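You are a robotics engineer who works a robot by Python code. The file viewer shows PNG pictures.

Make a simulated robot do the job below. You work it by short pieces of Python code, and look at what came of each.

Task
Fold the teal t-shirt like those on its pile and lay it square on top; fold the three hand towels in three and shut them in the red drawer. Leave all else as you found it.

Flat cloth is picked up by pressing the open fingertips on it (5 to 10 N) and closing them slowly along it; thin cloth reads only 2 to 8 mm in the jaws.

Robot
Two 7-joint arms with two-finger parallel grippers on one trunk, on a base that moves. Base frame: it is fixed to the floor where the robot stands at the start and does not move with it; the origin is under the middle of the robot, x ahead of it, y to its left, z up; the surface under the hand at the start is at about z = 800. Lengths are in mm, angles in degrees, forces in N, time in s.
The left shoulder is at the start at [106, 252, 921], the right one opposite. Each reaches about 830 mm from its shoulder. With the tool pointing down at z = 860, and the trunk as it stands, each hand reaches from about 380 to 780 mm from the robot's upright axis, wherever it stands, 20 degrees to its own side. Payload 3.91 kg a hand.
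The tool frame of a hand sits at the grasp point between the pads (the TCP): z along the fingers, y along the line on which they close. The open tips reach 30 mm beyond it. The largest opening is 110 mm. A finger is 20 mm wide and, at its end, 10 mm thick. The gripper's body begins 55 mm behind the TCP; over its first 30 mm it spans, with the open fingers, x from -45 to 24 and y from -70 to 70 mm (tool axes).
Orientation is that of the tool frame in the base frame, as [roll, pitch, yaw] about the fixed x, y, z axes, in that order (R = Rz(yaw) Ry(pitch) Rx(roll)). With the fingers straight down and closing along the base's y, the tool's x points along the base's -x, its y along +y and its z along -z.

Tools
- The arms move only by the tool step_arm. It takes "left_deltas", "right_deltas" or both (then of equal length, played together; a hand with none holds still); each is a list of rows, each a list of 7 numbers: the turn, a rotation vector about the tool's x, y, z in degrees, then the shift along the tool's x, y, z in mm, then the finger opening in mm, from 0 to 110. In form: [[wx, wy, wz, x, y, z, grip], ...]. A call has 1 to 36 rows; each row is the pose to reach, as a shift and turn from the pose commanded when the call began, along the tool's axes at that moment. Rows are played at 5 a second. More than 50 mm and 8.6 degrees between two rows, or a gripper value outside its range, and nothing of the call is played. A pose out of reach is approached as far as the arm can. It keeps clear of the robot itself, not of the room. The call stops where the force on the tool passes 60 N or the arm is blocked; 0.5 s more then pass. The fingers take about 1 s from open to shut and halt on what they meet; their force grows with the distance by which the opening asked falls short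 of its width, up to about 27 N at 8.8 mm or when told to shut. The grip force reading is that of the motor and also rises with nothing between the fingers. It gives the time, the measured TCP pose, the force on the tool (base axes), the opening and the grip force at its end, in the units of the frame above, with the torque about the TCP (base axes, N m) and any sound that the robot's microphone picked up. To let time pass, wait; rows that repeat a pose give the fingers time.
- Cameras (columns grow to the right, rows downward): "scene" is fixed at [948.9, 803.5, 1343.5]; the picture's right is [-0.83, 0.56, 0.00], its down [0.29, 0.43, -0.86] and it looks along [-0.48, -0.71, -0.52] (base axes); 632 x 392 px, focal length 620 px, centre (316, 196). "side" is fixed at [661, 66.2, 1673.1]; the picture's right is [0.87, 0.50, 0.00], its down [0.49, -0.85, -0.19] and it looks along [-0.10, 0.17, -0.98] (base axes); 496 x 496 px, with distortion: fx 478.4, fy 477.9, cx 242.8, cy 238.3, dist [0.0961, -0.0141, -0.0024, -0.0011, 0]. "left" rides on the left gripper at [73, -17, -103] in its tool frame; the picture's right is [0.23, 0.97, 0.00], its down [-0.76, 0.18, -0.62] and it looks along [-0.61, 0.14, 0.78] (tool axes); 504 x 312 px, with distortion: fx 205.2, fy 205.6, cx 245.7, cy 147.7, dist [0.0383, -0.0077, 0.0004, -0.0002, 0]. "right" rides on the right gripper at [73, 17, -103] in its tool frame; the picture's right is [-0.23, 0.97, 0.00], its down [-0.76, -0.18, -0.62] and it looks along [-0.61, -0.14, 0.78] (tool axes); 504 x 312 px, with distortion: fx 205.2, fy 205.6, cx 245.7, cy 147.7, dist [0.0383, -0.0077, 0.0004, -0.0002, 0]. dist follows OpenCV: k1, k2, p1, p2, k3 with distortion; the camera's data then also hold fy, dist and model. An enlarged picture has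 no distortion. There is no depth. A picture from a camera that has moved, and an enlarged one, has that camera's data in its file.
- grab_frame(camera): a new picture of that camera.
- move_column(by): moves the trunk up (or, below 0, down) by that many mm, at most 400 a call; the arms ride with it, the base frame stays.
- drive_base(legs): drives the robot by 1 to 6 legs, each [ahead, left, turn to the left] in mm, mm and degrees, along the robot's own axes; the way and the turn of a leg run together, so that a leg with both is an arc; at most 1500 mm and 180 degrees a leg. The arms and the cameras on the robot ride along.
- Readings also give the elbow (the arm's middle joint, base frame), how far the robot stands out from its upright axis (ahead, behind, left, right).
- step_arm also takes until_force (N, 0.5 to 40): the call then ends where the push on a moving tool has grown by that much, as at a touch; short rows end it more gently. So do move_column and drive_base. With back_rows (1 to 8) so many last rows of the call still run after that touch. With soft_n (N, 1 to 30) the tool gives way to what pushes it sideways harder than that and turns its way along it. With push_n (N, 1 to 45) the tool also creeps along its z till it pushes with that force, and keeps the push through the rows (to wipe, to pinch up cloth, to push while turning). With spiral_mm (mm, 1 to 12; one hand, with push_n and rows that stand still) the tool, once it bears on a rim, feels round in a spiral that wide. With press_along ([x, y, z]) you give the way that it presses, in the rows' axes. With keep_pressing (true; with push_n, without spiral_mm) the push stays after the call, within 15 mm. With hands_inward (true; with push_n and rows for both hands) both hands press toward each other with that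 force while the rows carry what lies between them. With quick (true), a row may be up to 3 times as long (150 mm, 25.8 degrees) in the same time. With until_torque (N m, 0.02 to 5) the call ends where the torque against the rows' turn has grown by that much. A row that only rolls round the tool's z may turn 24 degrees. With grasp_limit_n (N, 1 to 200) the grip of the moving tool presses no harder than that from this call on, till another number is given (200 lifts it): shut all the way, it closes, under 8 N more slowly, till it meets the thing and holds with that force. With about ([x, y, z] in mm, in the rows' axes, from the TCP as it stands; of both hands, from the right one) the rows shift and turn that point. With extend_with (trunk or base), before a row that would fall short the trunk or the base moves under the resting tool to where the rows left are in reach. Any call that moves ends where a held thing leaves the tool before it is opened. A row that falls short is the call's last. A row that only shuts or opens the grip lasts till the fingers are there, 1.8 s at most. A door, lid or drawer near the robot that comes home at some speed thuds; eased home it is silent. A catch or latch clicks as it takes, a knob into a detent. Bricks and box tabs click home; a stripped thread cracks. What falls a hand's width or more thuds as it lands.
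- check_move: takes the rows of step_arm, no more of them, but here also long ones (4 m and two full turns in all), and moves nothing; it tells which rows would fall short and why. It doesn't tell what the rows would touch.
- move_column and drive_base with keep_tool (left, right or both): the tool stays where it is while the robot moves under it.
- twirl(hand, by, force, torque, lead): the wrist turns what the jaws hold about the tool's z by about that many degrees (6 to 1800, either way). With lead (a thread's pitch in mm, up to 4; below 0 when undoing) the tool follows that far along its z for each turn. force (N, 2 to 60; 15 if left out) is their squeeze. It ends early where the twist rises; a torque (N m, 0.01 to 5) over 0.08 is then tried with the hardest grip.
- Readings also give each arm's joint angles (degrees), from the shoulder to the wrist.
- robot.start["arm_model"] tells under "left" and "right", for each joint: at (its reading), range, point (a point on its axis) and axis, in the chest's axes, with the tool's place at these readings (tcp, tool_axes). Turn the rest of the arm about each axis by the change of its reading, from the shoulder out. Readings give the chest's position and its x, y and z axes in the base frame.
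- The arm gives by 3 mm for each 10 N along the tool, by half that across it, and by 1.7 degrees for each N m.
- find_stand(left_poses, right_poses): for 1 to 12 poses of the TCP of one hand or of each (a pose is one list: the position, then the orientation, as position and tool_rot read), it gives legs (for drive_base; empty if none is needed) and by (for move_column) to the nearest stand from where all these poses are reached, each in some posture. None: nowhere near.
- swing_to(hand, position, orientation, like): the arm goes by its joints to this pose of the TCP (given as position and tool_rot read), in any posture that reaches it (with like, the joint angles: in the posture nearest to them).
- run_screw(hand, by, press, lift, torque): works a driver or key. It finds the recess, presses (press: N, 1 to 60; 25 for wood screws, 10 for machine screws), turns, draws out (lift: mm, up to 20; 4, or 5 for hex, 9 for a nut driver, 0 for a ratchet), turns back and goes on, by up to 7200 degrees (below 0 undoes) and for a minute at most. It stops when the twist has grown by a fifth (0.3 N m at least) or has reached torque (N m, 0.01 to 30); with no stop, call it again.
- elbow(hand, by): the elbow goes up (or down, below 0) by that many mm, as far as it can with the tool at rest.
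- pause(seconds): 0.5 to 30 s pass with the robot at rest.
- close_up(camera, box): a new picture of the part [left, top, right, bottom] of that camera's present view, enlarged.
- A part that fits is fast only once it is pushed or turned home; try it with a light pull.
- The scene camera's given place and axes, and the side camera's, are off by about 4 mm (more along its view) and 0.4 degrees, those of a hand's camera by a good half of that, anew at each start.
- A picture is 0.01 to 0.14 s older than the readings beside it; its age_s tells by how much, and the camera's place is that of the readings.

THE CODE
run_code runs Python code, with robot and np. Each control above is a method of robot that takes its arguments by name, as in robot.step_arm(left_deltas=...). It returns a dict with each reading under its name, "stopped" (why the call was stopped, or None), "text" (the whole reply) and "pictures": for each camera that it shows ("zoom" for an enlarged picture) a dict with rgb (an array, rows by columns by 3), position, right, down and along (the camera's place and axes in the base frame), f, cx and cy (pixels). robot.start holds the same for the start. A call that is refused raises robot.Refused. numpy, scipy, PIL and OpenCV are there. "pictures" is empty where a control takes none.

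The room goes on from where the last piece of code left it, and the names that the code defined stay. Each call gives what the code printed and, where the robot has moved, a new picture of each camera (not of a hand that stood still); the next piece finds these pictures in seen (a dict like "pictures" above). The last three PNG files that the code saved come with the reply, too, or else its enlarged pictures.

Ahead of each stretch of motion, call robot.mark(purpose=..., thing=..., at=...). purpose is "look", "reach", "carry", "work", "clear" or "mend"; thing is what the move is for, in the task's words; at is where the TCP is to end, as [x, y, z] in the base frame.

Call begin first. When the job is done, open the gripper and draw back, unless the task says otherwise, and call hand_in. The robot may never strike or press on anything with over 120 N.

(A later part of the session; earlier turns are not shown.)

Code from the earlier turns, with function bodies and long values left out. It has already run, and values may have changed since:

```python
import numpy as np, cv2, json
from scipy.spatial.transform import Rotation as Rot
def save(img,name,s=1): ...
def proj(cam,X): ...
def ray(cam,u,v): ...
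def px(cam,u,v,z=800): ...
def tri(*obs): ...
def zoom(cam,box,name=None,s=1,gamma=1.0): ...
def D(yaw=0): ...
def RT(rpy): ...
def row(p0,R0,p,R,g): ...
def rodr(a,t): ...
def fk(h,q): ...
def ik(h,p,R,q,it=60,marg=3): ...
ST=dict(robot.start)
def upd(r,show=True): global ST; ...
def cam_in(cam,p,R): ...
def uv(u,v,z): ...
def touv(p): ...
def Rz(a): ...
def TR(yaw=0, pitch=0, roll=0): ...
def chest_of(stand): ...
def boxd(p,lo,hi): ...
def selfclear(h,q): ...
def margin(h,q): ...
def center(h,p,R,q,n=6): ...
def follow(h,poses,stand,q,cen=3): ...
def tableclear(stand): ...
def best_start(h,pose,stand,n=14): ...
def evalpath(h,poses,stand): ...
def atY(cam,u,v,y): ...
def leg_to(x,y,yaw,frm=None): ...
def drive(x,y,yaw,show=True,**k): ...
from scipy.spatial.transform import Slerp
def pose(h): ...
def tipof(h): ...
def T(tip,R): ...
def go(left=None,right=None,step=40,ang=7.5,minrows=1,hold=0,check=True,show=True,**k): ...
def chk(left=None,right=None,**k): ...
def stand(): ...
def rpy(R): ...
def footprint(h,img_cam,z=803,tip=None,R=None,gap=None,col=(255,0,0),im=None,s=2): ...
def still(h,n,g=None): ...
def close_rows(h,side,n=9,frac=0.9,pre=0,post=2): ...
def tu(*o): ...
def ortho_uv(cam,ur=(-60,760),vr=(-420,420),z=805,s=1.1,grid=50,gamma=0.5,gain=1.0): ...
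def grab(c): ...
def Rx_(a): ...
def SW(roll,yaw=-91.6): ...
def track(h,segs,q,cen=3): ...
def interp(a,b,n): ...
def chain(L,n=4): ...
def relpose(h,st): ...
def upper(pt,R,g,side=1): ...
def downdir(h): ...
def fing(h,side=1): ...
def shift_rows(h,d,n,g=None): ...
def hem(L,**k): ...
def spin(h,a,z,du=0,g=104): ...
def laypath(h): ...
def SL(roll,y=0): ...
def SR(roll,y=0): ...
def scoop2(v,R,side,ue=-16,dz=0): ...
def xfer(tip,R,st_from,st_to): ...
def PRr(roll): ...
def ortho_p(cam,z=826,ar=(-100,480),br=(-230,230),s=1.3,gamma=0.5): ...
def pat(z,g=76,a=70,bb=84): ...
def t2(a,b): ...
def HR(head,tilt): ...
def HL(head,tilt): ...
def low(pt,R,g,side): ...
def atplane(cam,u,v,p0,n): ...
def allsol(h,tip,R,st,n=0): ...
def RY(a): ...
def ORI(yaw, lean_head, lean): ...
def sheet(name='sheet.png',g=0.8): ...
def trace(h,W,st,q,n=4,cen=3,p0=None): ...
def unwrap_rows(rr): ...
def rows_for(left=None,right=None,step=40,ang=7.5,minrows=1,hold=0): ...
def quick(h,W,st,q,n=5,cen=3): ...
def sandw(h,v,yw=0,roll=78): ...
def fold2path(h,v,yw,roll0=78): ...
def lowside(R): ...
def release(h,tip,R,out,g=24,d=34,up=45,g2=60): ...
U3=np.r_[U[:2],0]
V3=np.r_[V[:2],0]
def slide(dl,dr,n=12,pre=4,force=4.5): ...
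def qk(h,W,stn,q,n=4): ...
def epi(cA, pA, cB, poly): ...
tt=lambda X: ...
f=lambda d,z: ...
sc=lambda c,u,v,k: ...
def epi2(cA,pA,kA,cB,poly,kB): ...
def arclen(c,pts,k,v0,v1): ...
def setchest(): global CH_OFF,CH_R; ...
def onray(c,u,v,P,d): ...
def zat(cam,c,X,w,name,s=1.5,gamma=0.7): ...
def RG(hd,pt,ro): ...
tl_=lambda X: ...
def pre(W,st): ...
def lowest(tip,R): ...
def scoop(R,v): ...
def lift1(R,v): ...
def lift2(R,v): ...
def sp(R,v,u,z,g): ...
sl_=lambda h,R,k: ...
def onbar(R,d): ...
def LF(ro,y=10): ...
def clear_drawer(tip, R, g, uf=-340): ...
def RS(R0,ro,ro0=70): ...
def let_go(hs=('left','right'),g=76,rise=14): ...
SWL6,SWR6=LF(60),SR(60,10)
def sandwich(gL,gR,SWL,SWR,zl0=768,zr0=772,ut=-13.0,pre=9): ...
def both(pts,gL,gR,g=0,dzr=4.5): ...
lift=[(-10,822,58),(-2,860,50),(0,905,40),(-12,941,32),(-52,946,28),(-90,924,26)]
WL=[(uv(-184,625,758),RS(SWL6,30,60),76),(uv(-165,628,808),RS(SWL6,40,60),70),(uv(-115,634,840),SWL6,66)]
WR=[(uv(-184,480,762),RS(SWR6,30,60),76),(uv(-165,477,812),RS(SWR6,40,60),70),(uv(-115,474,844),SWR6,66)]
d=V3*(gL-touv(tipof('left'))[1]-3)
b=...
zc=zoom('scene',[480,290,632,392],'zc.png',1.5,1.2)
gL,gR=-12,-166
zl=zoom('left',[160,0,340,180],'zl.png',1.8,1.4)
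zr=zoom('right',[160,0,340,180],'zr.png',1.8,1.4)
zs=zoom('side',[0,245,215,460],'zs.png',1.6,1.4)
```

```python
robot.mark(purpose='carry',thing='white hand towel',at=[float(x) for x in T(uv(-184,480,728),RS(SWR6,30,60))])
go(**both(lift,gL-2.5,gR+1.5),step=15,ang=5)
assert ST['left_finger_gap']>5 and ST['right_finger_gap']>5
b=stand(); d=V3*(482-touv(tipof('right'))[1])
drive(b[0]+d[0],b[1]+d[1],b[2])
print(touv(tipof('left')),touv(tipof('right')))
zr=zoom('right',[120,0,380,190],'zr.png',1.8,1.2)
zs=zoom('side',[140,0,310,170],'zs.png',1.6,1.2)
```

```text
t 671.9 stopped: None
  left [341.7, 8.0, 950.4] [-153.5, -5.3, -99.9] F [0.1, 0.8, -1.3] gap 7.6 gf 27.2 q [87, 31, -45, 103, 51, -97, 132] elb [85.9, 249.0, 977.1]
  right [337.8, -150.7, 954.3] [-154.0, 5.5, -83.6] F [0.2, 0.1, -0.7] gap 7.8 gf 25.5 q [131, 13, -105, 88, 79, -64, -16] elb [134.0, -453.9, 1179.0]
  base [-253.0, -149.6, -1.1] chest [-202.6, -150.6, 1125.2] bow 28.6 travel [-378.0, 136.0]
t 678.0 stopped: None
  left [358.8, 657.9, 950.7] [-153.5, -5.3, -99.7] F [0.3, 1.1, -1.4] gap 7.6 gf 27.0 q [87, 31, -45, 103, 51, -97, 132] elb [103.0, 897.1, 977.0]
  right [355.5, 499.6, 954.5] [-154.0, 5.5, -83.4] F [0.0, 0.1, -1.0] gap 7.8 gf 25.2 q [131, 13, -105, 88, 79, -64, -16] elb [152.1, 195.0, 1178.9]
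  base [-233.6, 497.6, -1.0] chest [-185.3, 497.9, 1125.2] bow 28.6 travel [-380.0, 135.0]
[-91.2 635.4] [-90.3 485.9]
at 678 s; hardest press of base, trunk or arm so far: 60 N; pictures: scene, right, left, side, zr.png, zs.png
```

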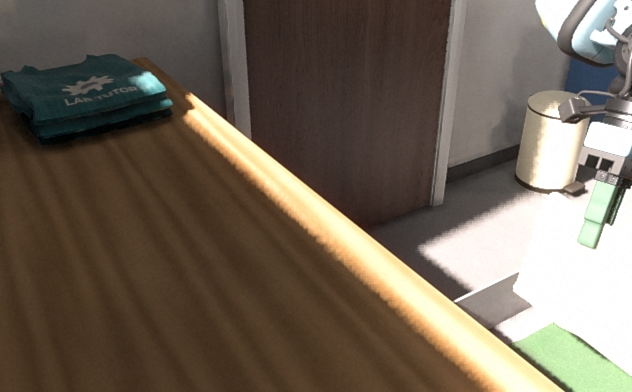

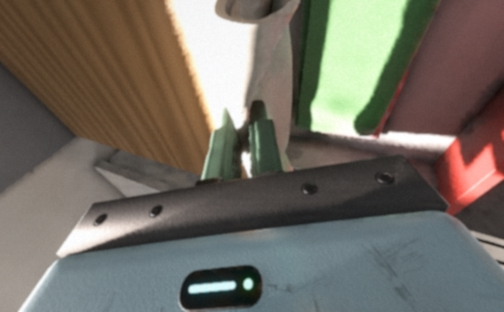

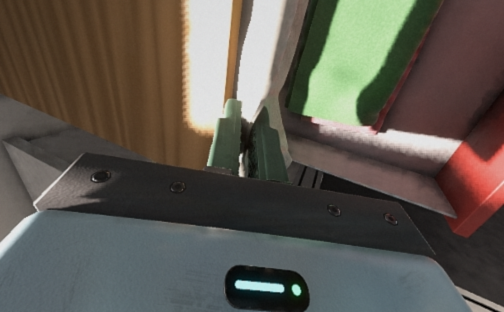

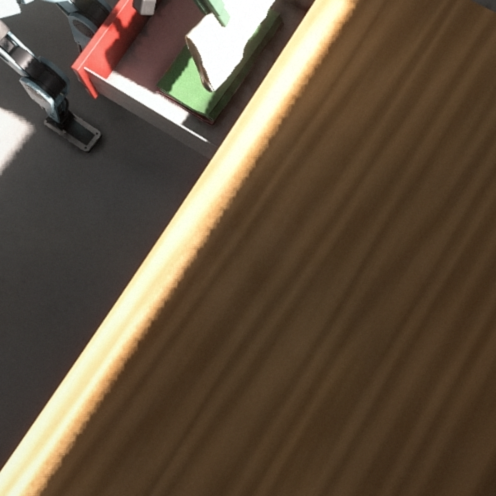

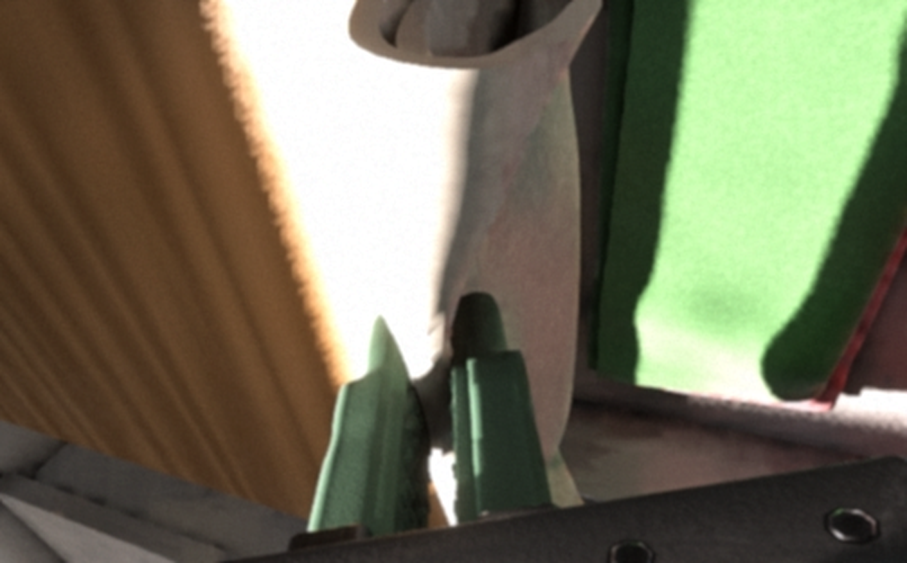

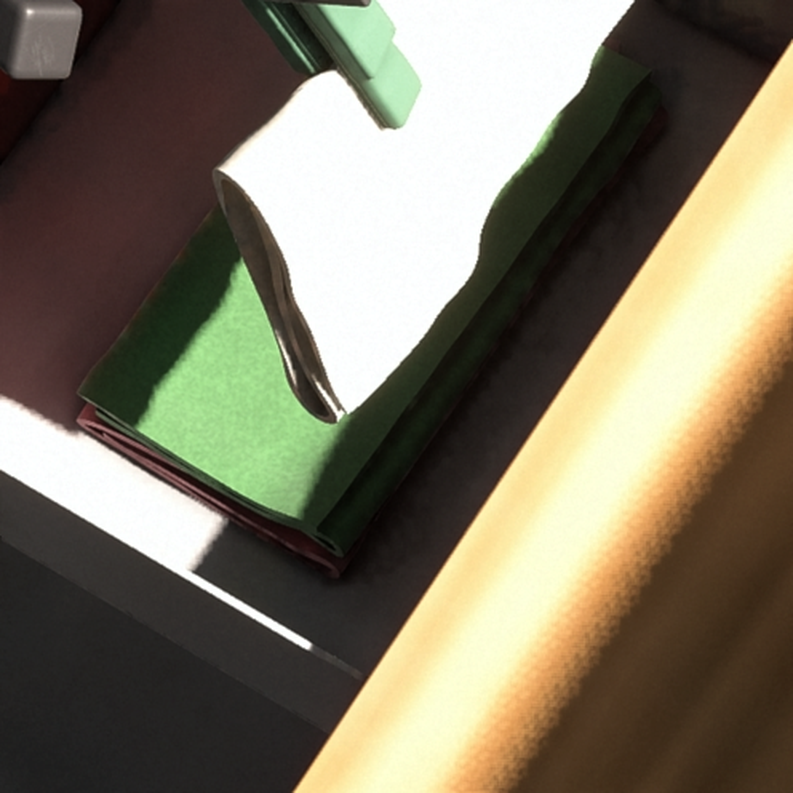

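```python
gL2,gR2=631.5,482
lay=[(-88,880,26),(-79,831,26),(-94,804,27),(-121,777,28),(-152,748,29),(-182,724,30)]
W=both(lay,gL2,gR2)
go(**W,step=12,ang=5)
zl=zoom('left',[60,0,440,200],'zl.png',1.8,1.0)
zr=zoom('right',[60,0,440,200],'zr.png',1.8,1.0)
zs=zoom('side',[120,0,290,170],'zs.png',1.6,1.0)
```

```text
t 682.8 stopped: None
  left [265.5, 656.0, 749.9] [-149.8, -5.1, -100.2] F [0.7, 1.3, -1.1] gap 7.6 gf 26.8 q [59, 39, -54, 114, 28, -75, 140] elb [-6.8, 936.0, 886.9]
  right [261.4, 498.0, 753.6] [-149.6, 5.1, -82.9] F [0.2, -0.2, -0.8] gap 7.8 gf 25.2 q [112, 12, -118, 101, 42, -61, 14] elb [154.0, 199.1, 1061.1]
  base [-233.6, 497.5, -1.0] chest [-185.2, 497.4, 1125.3] bow 28.6 travel [-380.0, 135.0]
at 683 s; hardest press of base, trunk or arm so far: 60 N; pictures: scene, right, left, side, zl.png, zr.png, zs.png
```

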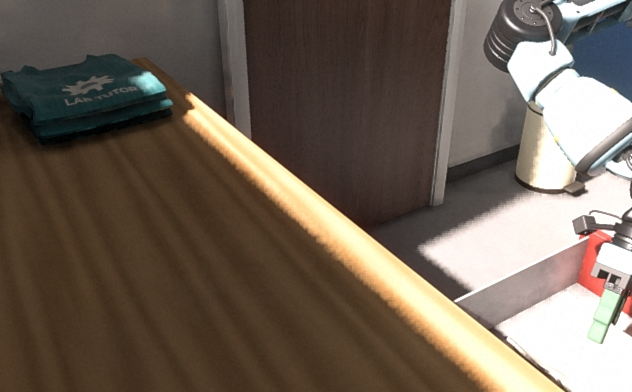

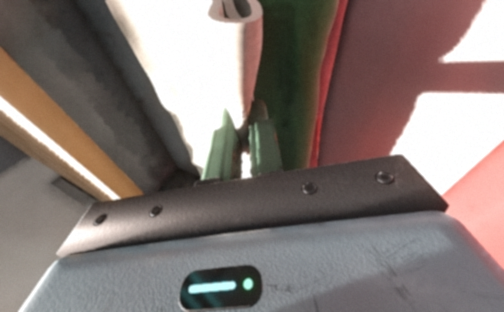

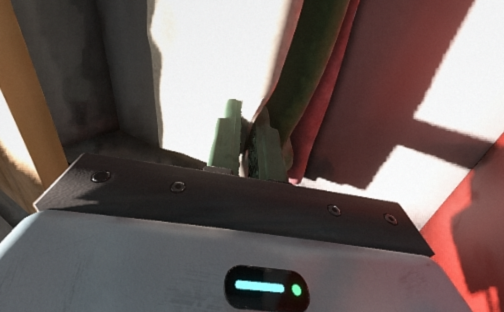

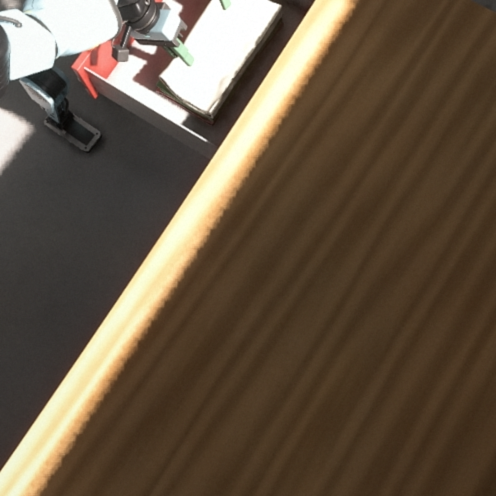

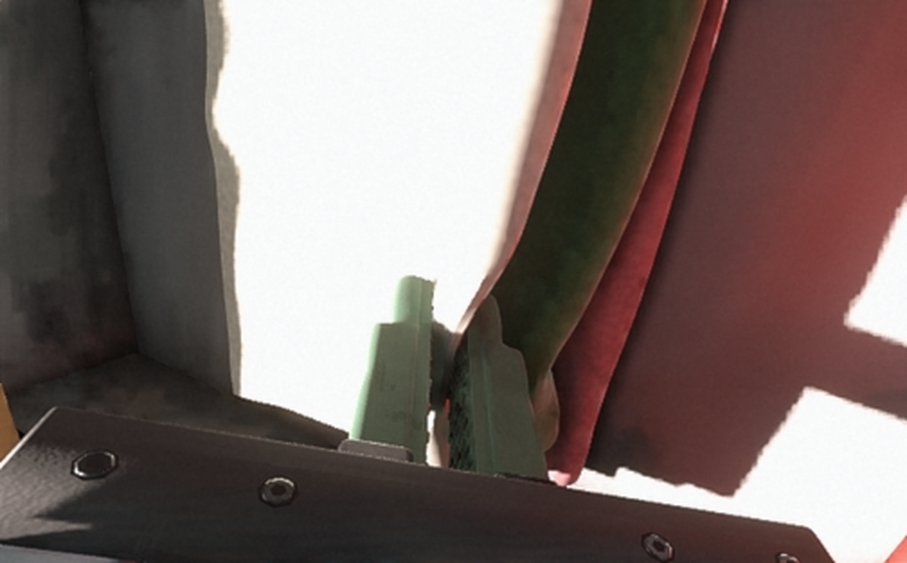

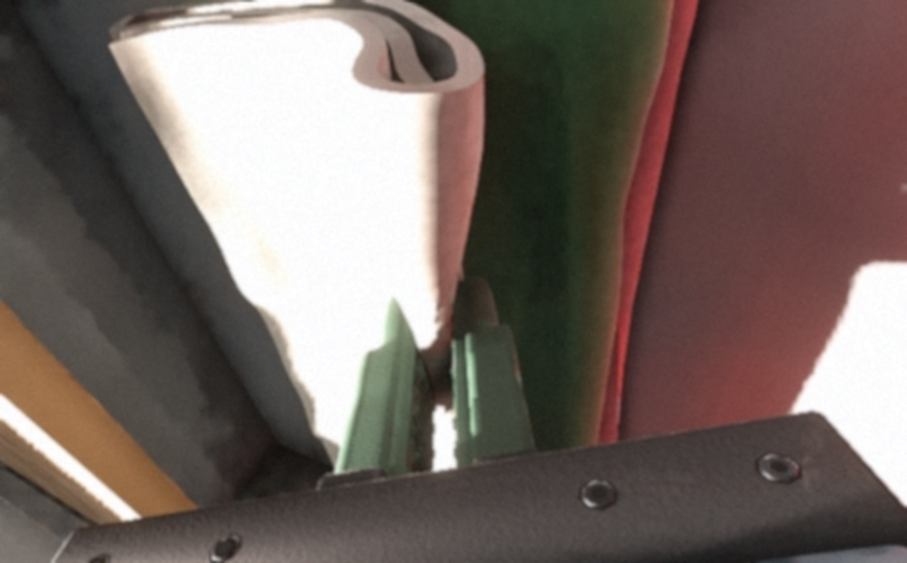

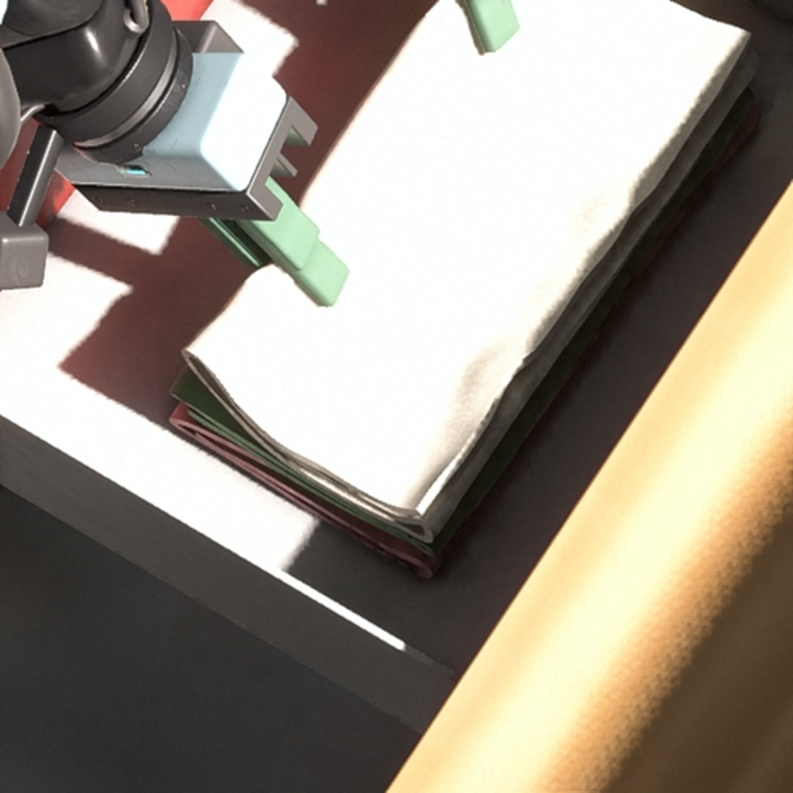

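```python
ql=ST['left_joint angles']; qr=ST['right_joint angles']
vp=530
for ro,yw in [(45,10),(55,10),(55,20),(65,15)]:
    RP=SR(ro,yw)
    WR=[(uv(-182,482,775),RS(SWR6,30,60),76),(uv(-200,485,835),SR(38,10),50),(uv(-300,505,850),SR(ro-5,yw),20),(uv(-378,vp-8,815),RP,0),(uv(-385,vp,760),RP,0),(uv(-372,vp,728),RP,0),(uv(-200,vp,728),RP,0),(uv(-10,vp,728),RP,0)]
    WL=[(uv(-182,631,771),RS(SWL6,30,60),76),(uv(-170,650,840),LF(38),70),(uv(-140,690,890),LF(45),60)]
    print(ro,yw,quick('right',WR,stand(),qr)); chk(left=WL,right=WR,step=45)
    print([min(clear_drawer(a[0]*(1-k)+b[0]*k,Slerp([0,1],Rot.concatenate([a[1],b[1]]))(k),b[2]).values()) for a,b in zip(WR[:5],WR[1:6]) for k in (0.33,0.66,1)],clear_drawer(*WR[-1],uf=7))
```

```text
45 10 (0, 9, 0, [93, -2, -91, 58, 24, -54, -18])
20 every row is in reach
[72, 80, 91, 91, 81, 67, 59, 47, 45, 35, 22, 19, 15, 10, 6] {'front': 0, 'rwall': 121, 'lwall': 198, 'floor': 55, 'table': 21}
55 10 (0, 3, -8, [89, 0, -91, 61, 6, -53, -7])
20 every row is in reach
[72, 80, 91, 84, 81, 66, 57, 45, 43, 33, 25, 20, 16, 12, 7] {'front': 0, 'rwall': 121, 'lwall': 203, 'floor': 53, 'table': 27}
55 20 (0, 6, -1, [81, 4, -77, 65, 4, -45, -28])
20 every row is in reach
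[72, 80, 91, 85, 80, 65, 57, 45, 42, 31, 24, 19, 15, 11, 6] {'front': 0, 'rwall': 106, 'lwall': 211, 'floor': 52, 'table': 25}
65 15 (25, 3, 10, [116, -20, -133, 129, 22, -112, 55])
21 right hand would fall short: row 9, 10, 11 (row 9: the arm would meet the robot's body; short by 21.0 mm and 1.0 degrees; another posture of the arm reaches the last pose; with extend_with the robot looks for a place from which the rows are in reach)
[72, 80, 91, 78, 70, 65, 56, 44, 40, 30, 26, 22, 17, 13, 9] {'front': 0, 'rwall': 113, 'lwall': 212, 'floor': 51, 'table': 31}
at 683 s; hardest press of base, trunk or arm so far: 60 N; pictures: scene, side
```

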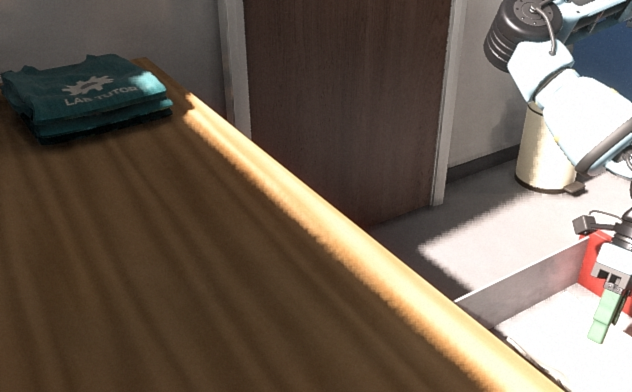

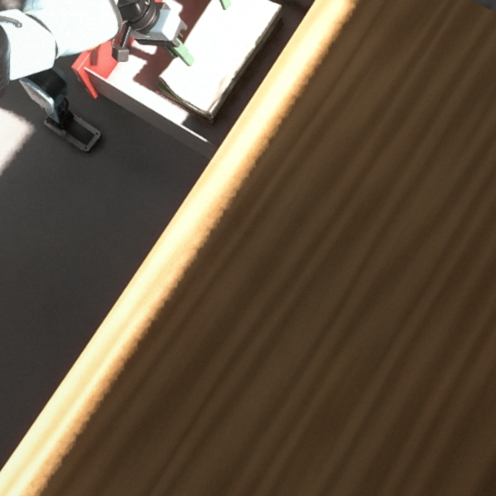

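```python
robot.mark(purpose='clear',thing='white hand towel',at=[float(x) for x in T(uv(-300,505,850),SR(45,12))])
let_go()
print(ST['left_wrist_force'],ST['right_wrist_force'])
RP=SR(50,12)
WR=[(uv(-183,482,778),RS(SWR6,30,60),76),(uv(-205,486,835),SR(38,10),50),(uv(-300,505,850),SR(45,12),16)]
WL=[(uv(-183,631,774),RS(SWL6,30,60),76),(uv(-172,655,840),LF(38),70),(uv(-160,700,890),LF(42),70)]
go(left=WL,right=WR,step=22)
zs=zoom('side',[130,0,300,170],'zs.png',1.7,1.3)
zc=zoom('scene',[470,280,632,392],'zc.png',1.5,2.5)
cl=grab('left'); cr=grab('right'); save(cr['rgb'],'r.png',2)
```

```text
[0.4, 1.0, -0.8] [0.2, -0.1, -0.6]
t 687.0 stopped: None
  left [285.2, 723.3, 912.5] [-138.1, 0.1, -101.6] F [0.5, 0.6, -1.3] gap 69.7 gf 0.1 q [68, 51, -43, 129, 37, -82, 137] elb [-0.1, 993.0, 956.1]
  right [138.2, 524.6, 871.3] [-135.2, 0.0, -79.4] F [0.1, -0.2, -0.4] gap 16.1 gf 0.1 q [122, 1, -115, 129, 38, -93, 35] elb [161.9, 260.0, 1122.9]
  base [-233.6, 497.5, -1.0] chest [-185.0, 497.3, 1125.1] bow 28.6 travel [-380.0, 135.0]
at 687 s; hardest press of base, trunk or arm so far: 60 N; pictures: scene, right, left, side, zs.png, zc.png, r.png
```

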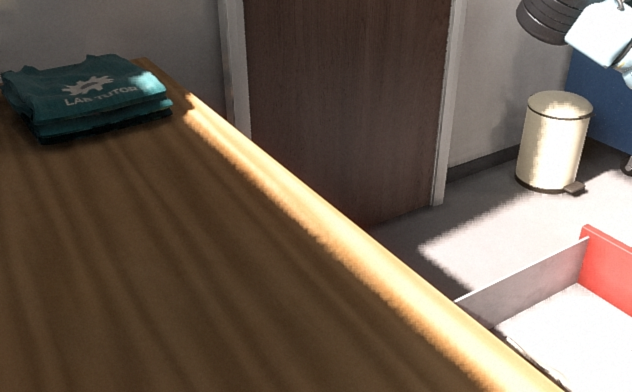

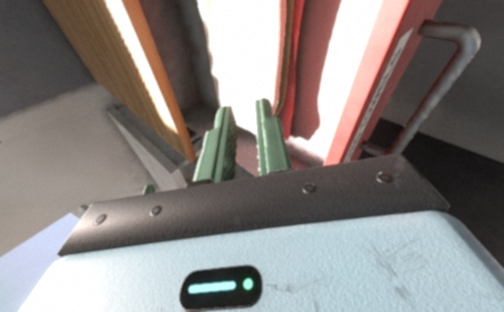

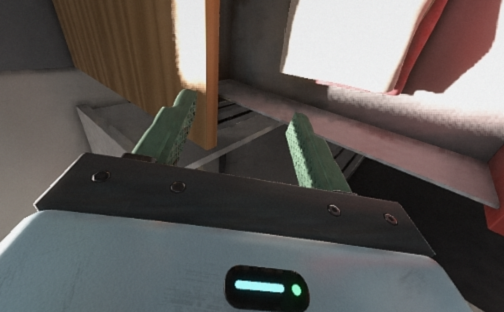

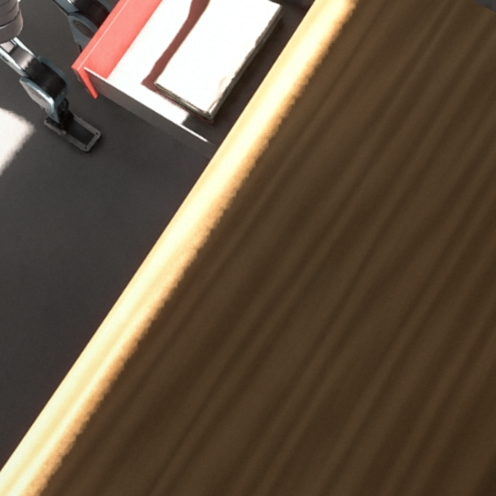

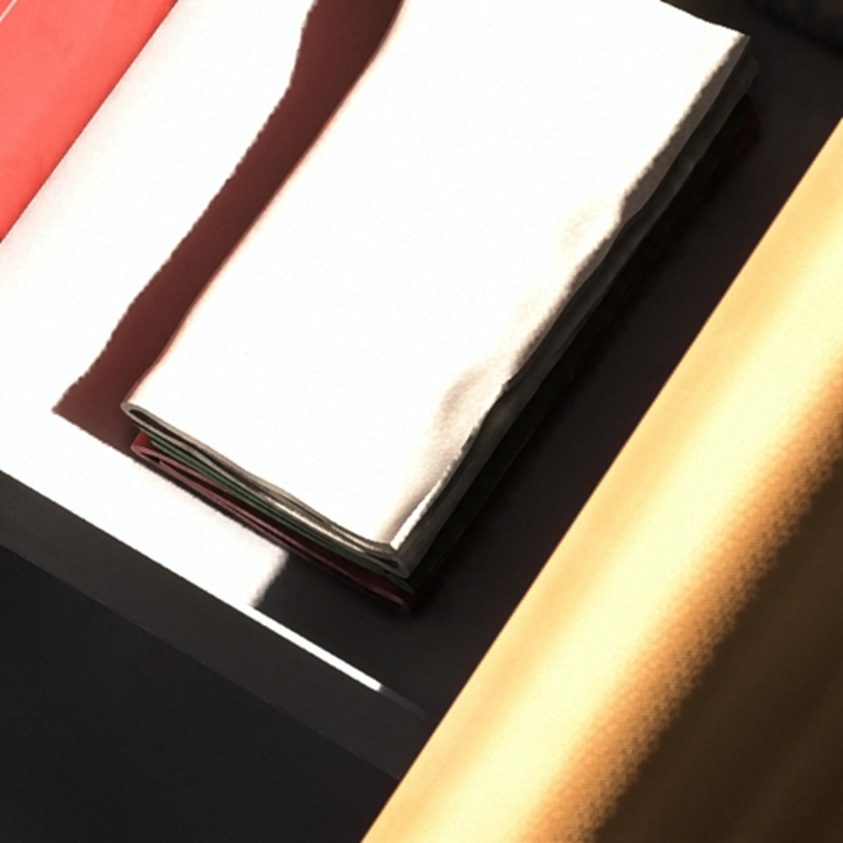

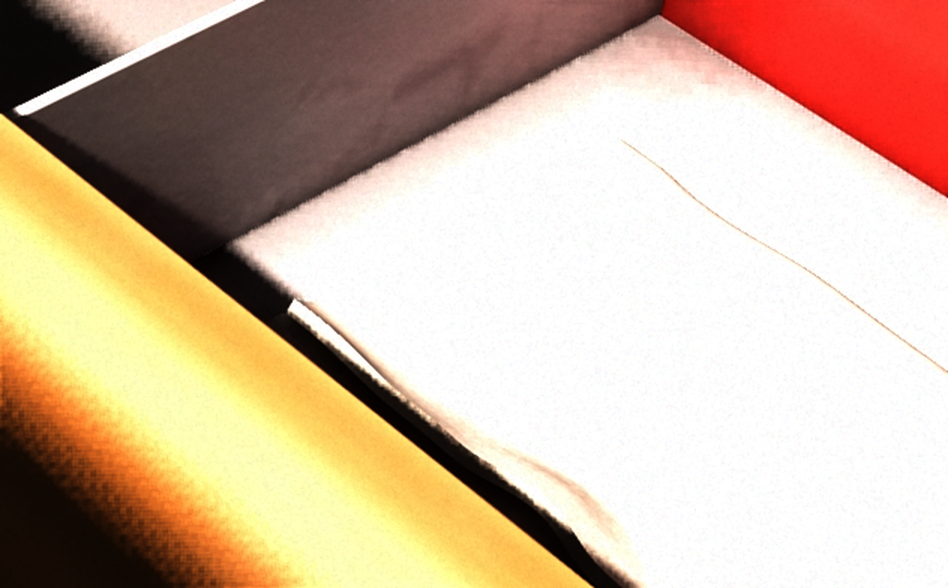

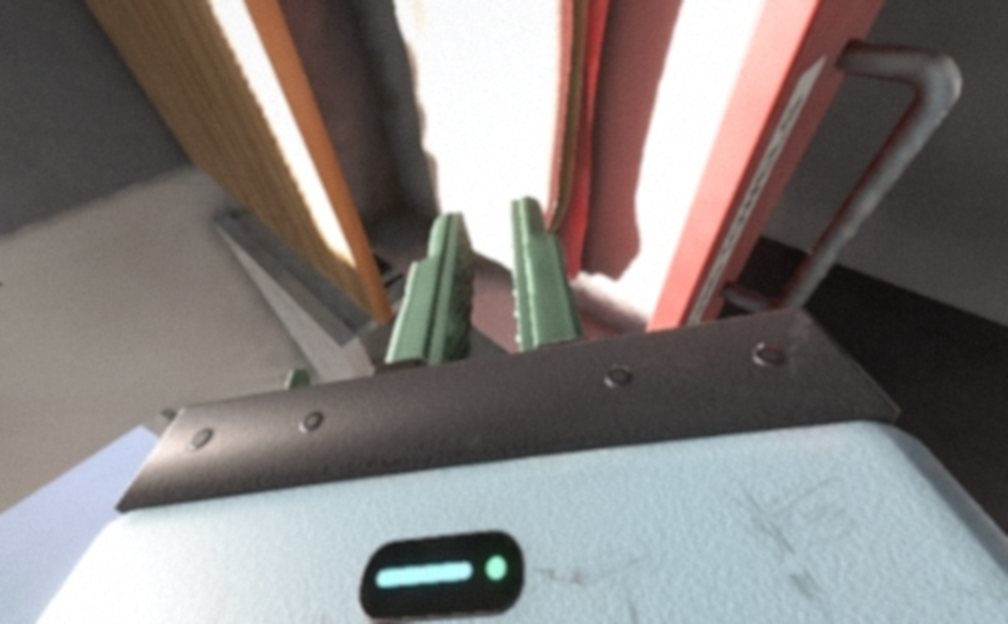

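```python
for a,b in [((397,548),(291,303)),((124,405),(622,140))]:
    X,e=tri(sc(zs,*a,1.7),sc(zc,*b,1.5)); print(X,touv(X),e)
WR=[(uv(-378,vp-8,815),RP,0),(uv(-387,vp,762),RP,0),(uv(-372,vp,730),RP,0),(uv(-340,vp,730),RP,0),(uv(-200,vp,730),RP,0),(uv(-45,vp,730),RP,0)]
chk(right=WR,step=16)
trace('right',WR,stand(),ST['right_joint angles'],n=1)
```

```text
[372.8 427.1 727.5] [-83.7 409.4] [0.9, 0.9]
[232.4 429.2 716.3] [-224.1  407.6] [0.7, 0.7]
32 every row is in reach
   0 [122, 1, -114, 129, 38, -94, 34] clr 52 elb [ 164.  259. 1119.]
   1 [116, -16, -122, 130, 35, -107, 51] clr -4 elb [ 145.  353. 1083.]
   2 [104, -15, -127, 123, 24, -109, 46] clr 14 elb [ 132.  346. 1014.]
   3 [96, -9, -127, 118, 14, -106, 38] clr 42 elb [124. 314. 971.]
   4 [94, -4, -123, 116, 11, -102, 30] clr 70 elb [125. 284. 962.]
   5 [99, 5, -114, 101, 13, -81, 18] clr 185 elb [139. 238. 987.]
   6 [99, 2, -107, 71, 20, -56, 2] clr 188 elb [142. 254. 995.]
  err 0 marg 6 clear -4
at 687 s; hardest press of base, trunk or arm so far: 60 N; pictures: scene, side
```

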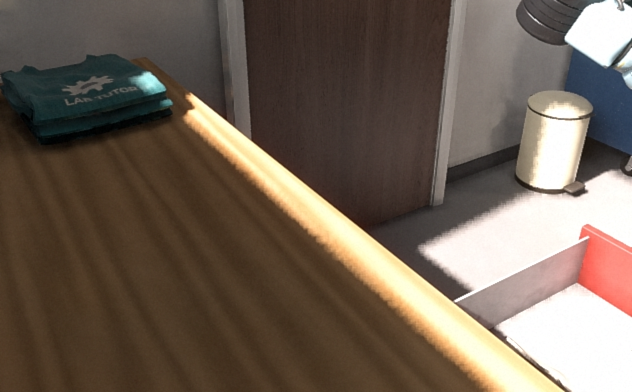

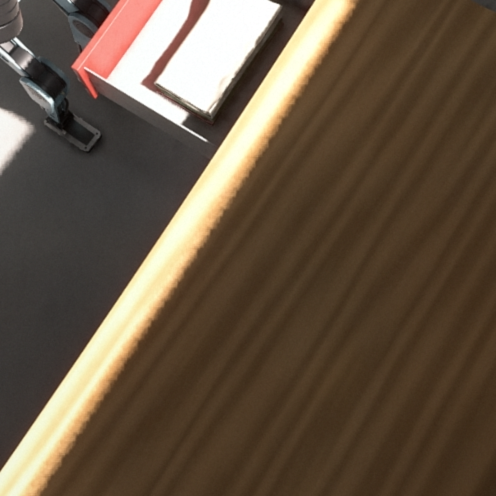

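```python
robot.mark(purpose='reach',thing='red drawer',at=[float(x) for x in T(uv(-372,vp,730),RP)])
go(right=[(uv(-378,vp-8,815),RP,0),(uv(-388,vp,762),RP,0),(uv(-373,vp,730),RP,0)],step=22,show=False)
print(ST['right_wrist_force'],touv(tipof('right')),tipof('right')[2])
robot.mark(purpose='work',thing='red drawer',at=[float(x) for x in T(uv(-17,vp,730),RP)])
go(right=[(uv(-366,vp,730),RP,0),(uv(-52,vp,730),RP,0)],step=11.5)
print(touv(tipof('right')))
dd=pose('right')[1].inv().apply(U3)
r=upd(robot.step_arm(right_deltas=[[0,0,0]+[float(x) for x in dd*s]+[0] for s in np.arange(3,49,3)],until_force=10))
print(touv(tipof('right')),[l for l in r['text'].split('\n') if 'sound' in l or 'stopp' in l])
zr=zoom('right',[120,0,400,190],'zr.png',1.8,0.8)
```

```text
[0.0, -0.2, -0.6] [-373.2  530.2] 730.7
t 695.9 stopped: None
  left [285.0, 723.3, 912.6] [-138.1, 0.1, -101.6] F [0.3, 1.1, -1.3] gap 69.7 gf 0.1 q [68, 51, -43, 129, 37, -82, 137] elb [-0.0, 993.0, 957.1]
  right [384.4, 541.6, 749.3] [-130.0, -0.1, -79.7] F [-2.8, -2.0, -0.9] gap 0.0 gf 21.0 q [110, -3, -126, 73, 28, -51, 18] elb [154.0, 279.9, 1050.0]
  base [-233.6, 497.5, -1.0] chest [-185.2, 497.2, 1125.7] bow 28.6 travel [-380.0, 135.0]
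[-52.8 528.9]
t 699.8 stopped: stopped in row 16 (right hand): the force on the tool changed by as much as was asked; the commanded pose now lies on the row's line, as far along as the tool got
  left [284.3, 723.5, 912.7] [-138.1, 0.1, -101.6] F [0.4, 1.0, -1.0] gap 69.7 gf 0.0 q [68, 51, -42, 129, 38, -82, 137] elb [0.1, 994.0, 955.9]
  right [425.3, 541.7, 748.9] [-130.2, 0.0, -79.7] F [-3.9, -0.5, 1.3] gap 0.0 gf 20.9 q [107, -4, -122, 61, 31, -45, 8] elb [149.1, 289.0, 1033.0]
  base [-233.5, 497.5, -1.0] chest [-185.6, 497.2, 1124.4] bow 28.6 travel [-379.0, 135.0]
[-12.  530.2] ["stopped in row 16 (right hand): the force on the tool changed by as much as was asked; the commanded pose now lies on the row's line, as far along as the tool got"]
at 700 s; hardest press of base, trunk or arm so far: 60 N; pictures: scene, right, side, zr.png
```

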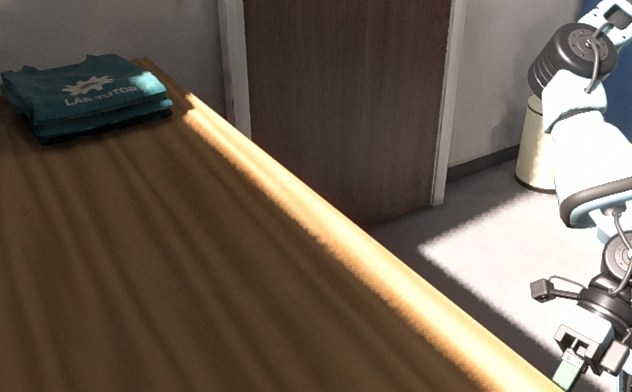

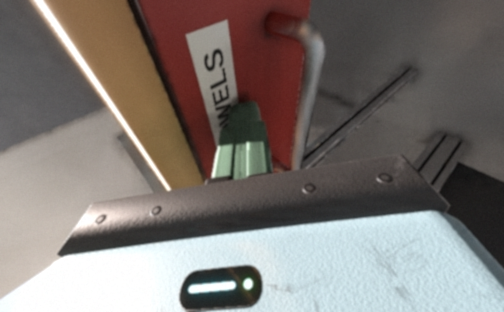

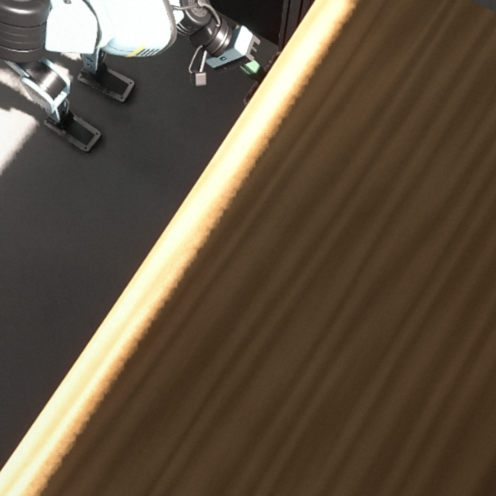

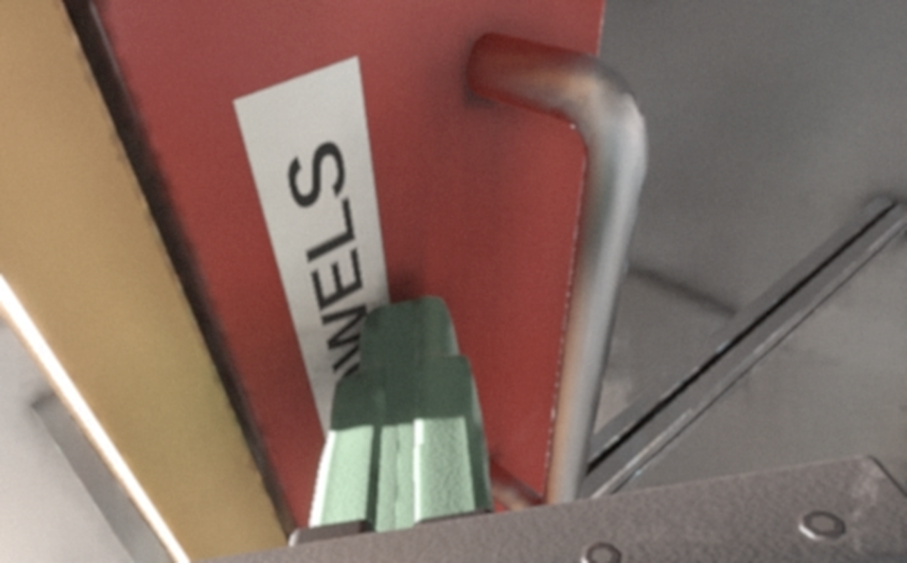

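```python
robot.mark(purpose='clear',thing='red drawer',at=[float(x) for x in T(uv(-175,470,860),SR(48,10))])
go(right=[(uv(-50,526,752),RP,6),(uv(-120,500,810),RP,45),(uv(-175,470,860),SR(48,10),70)],step=28)
zs=zoom('side',[222,30,312,120],'zs.png',1.6,0.6)
zp=zoom('scene',[0,35,200,160],'zp.png',1.6,0.6)
zr=zoom('right',[150,0,400,190],'zr.png',1.8,0.8)
```

```text
t 701.8 stopped: None
  left [284.7, 723.6, 912.5] [-138.1, 0.1, -101.6] F [0.6, 0.9, -0.7] gap 69.7 gf 0.0 q [68, 51, -42, 129, 38, -82, 137] elb [0.1, 994.0, 955.9]
  right [261.9, 486.8, 879.4] [-131.5, -0.2, -81.6] F [0.2, -0.2, -0.6] gap 69.5 gf 0.1 q [125, 13, -116, 118, 34, -78, 22] elb [157.1, 190.0, 1138.0]
  base [-233.6, 497.5, -1.0] chest [-185.1, 497.2, 1124.3] bow 28.7 travel [-379.0, 135.0]
at 702 s; hardest press of base, trunk or arm so far: 60 N; pictures: scene, right, side, zs.png, zp.png, zr.png
```

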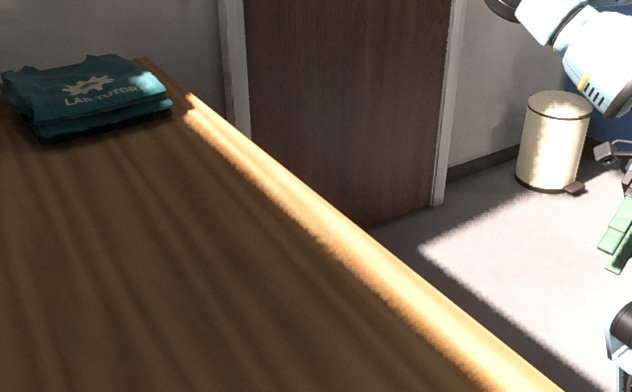

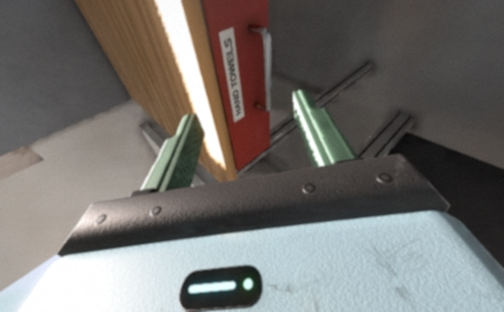

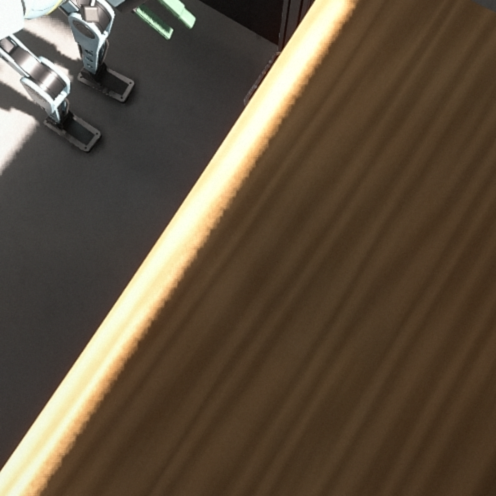

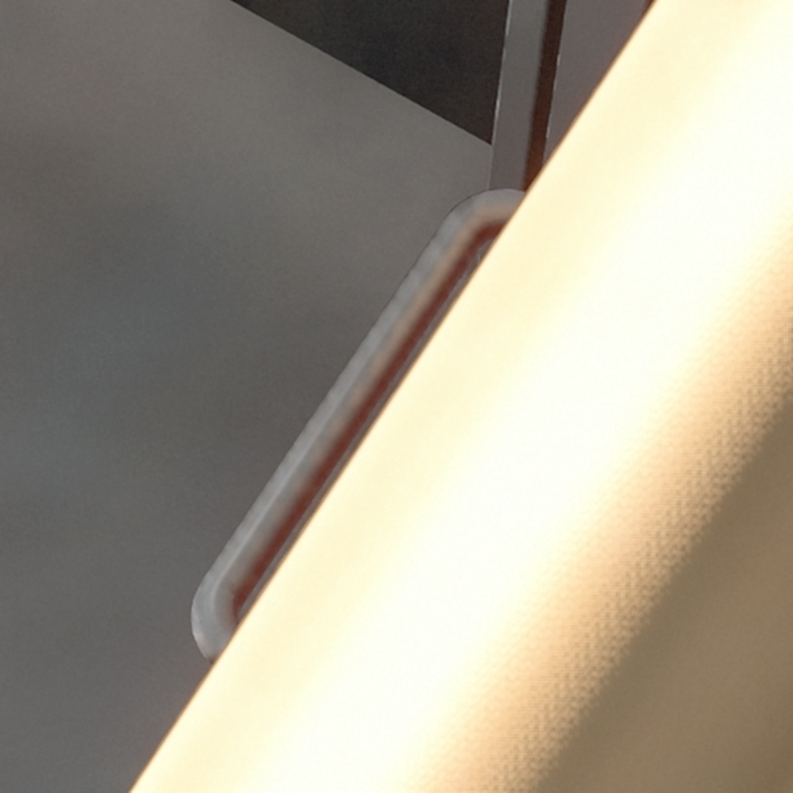

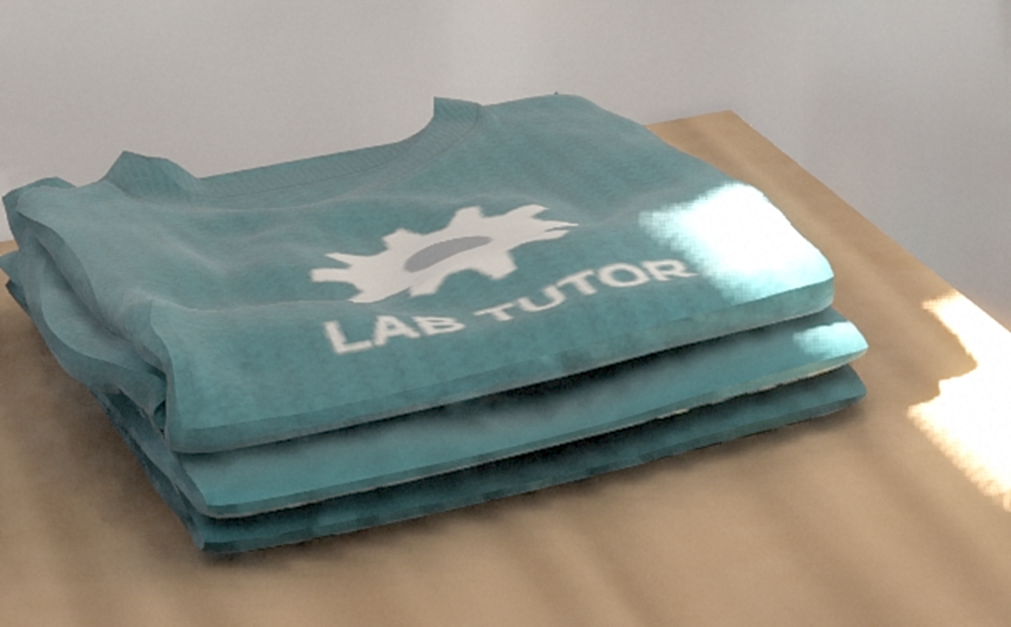

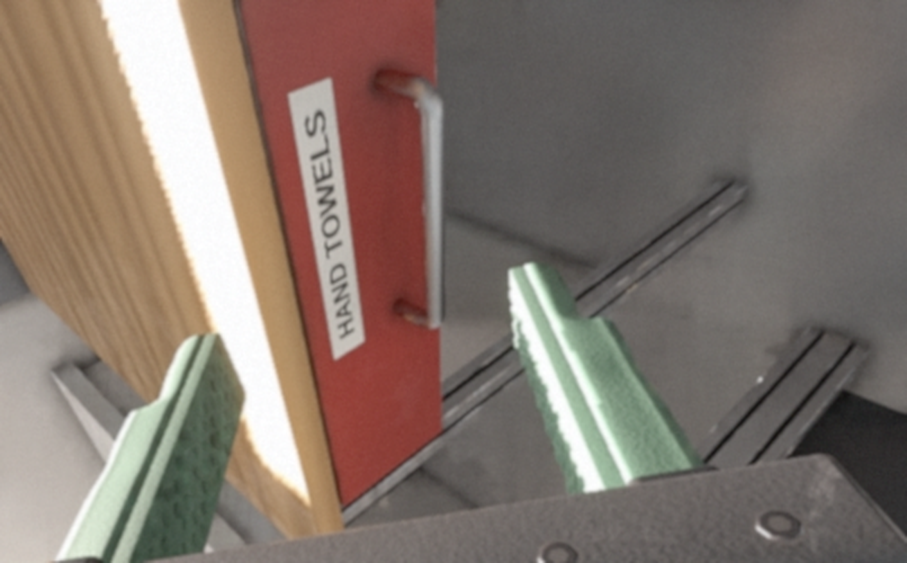

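```python
S=robot.start['pictures']
cc=grab('scene'); cs=grab('side')
save(np.vstack([S['scene']['rgb'],cc['rgb']]),'cmp_scene.png',1.5)
save(np.hstack([S['side']['rgb'],cs['rgb']]),'cmp_side.png',1.3)
```

```text
at 702 s; hardest press of base, trunk or arm so far: 60 N; pictures: cmp_scene.png, cmp_side.png
```

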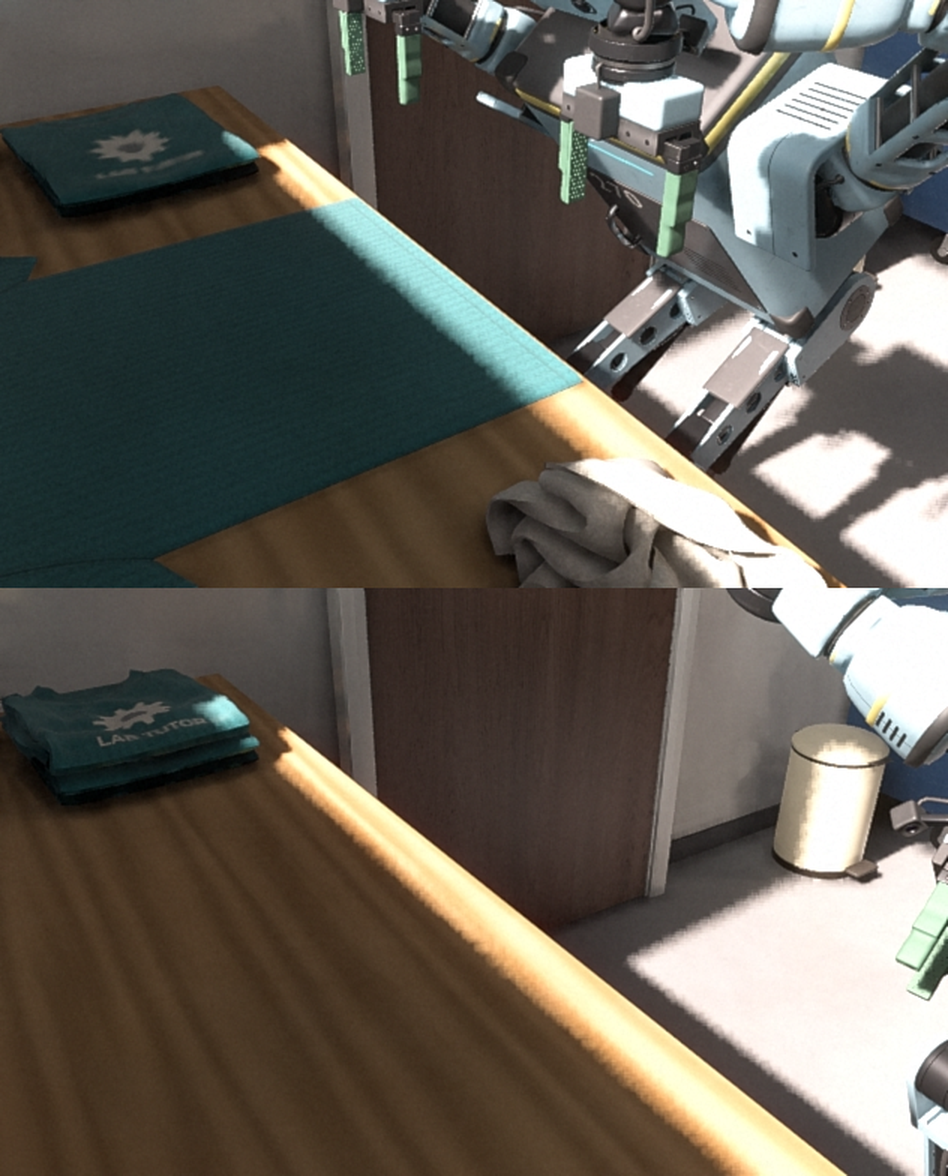

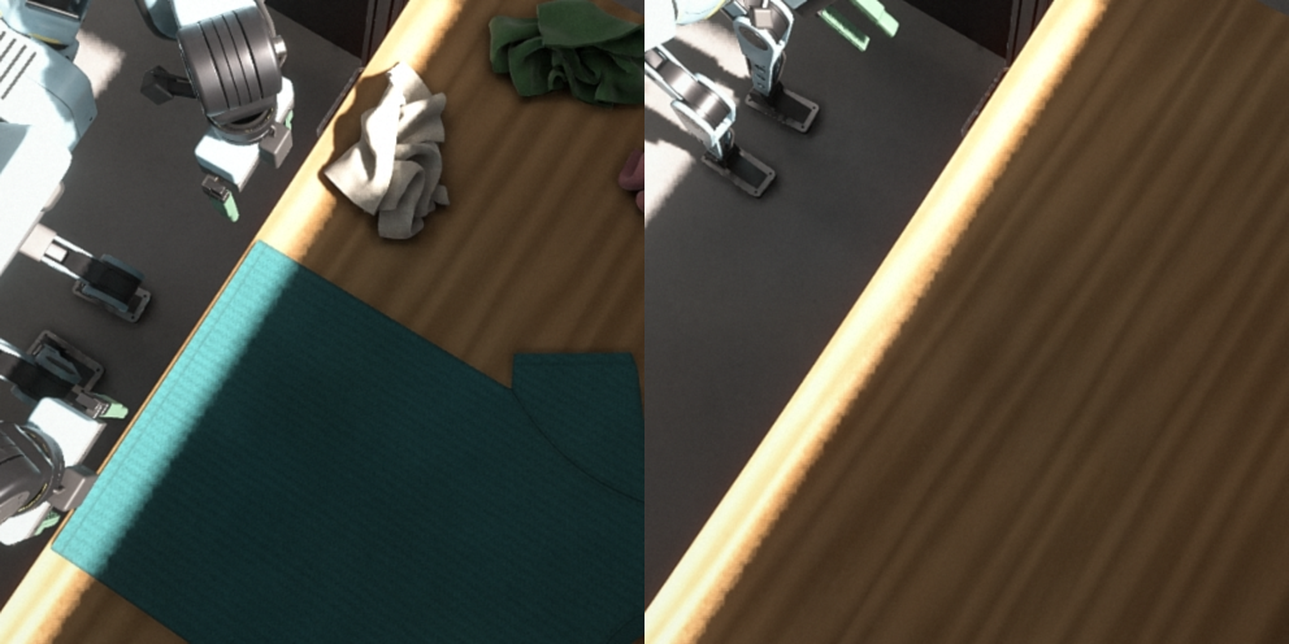

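Request:
hand_in()

```text
Handed in.
```

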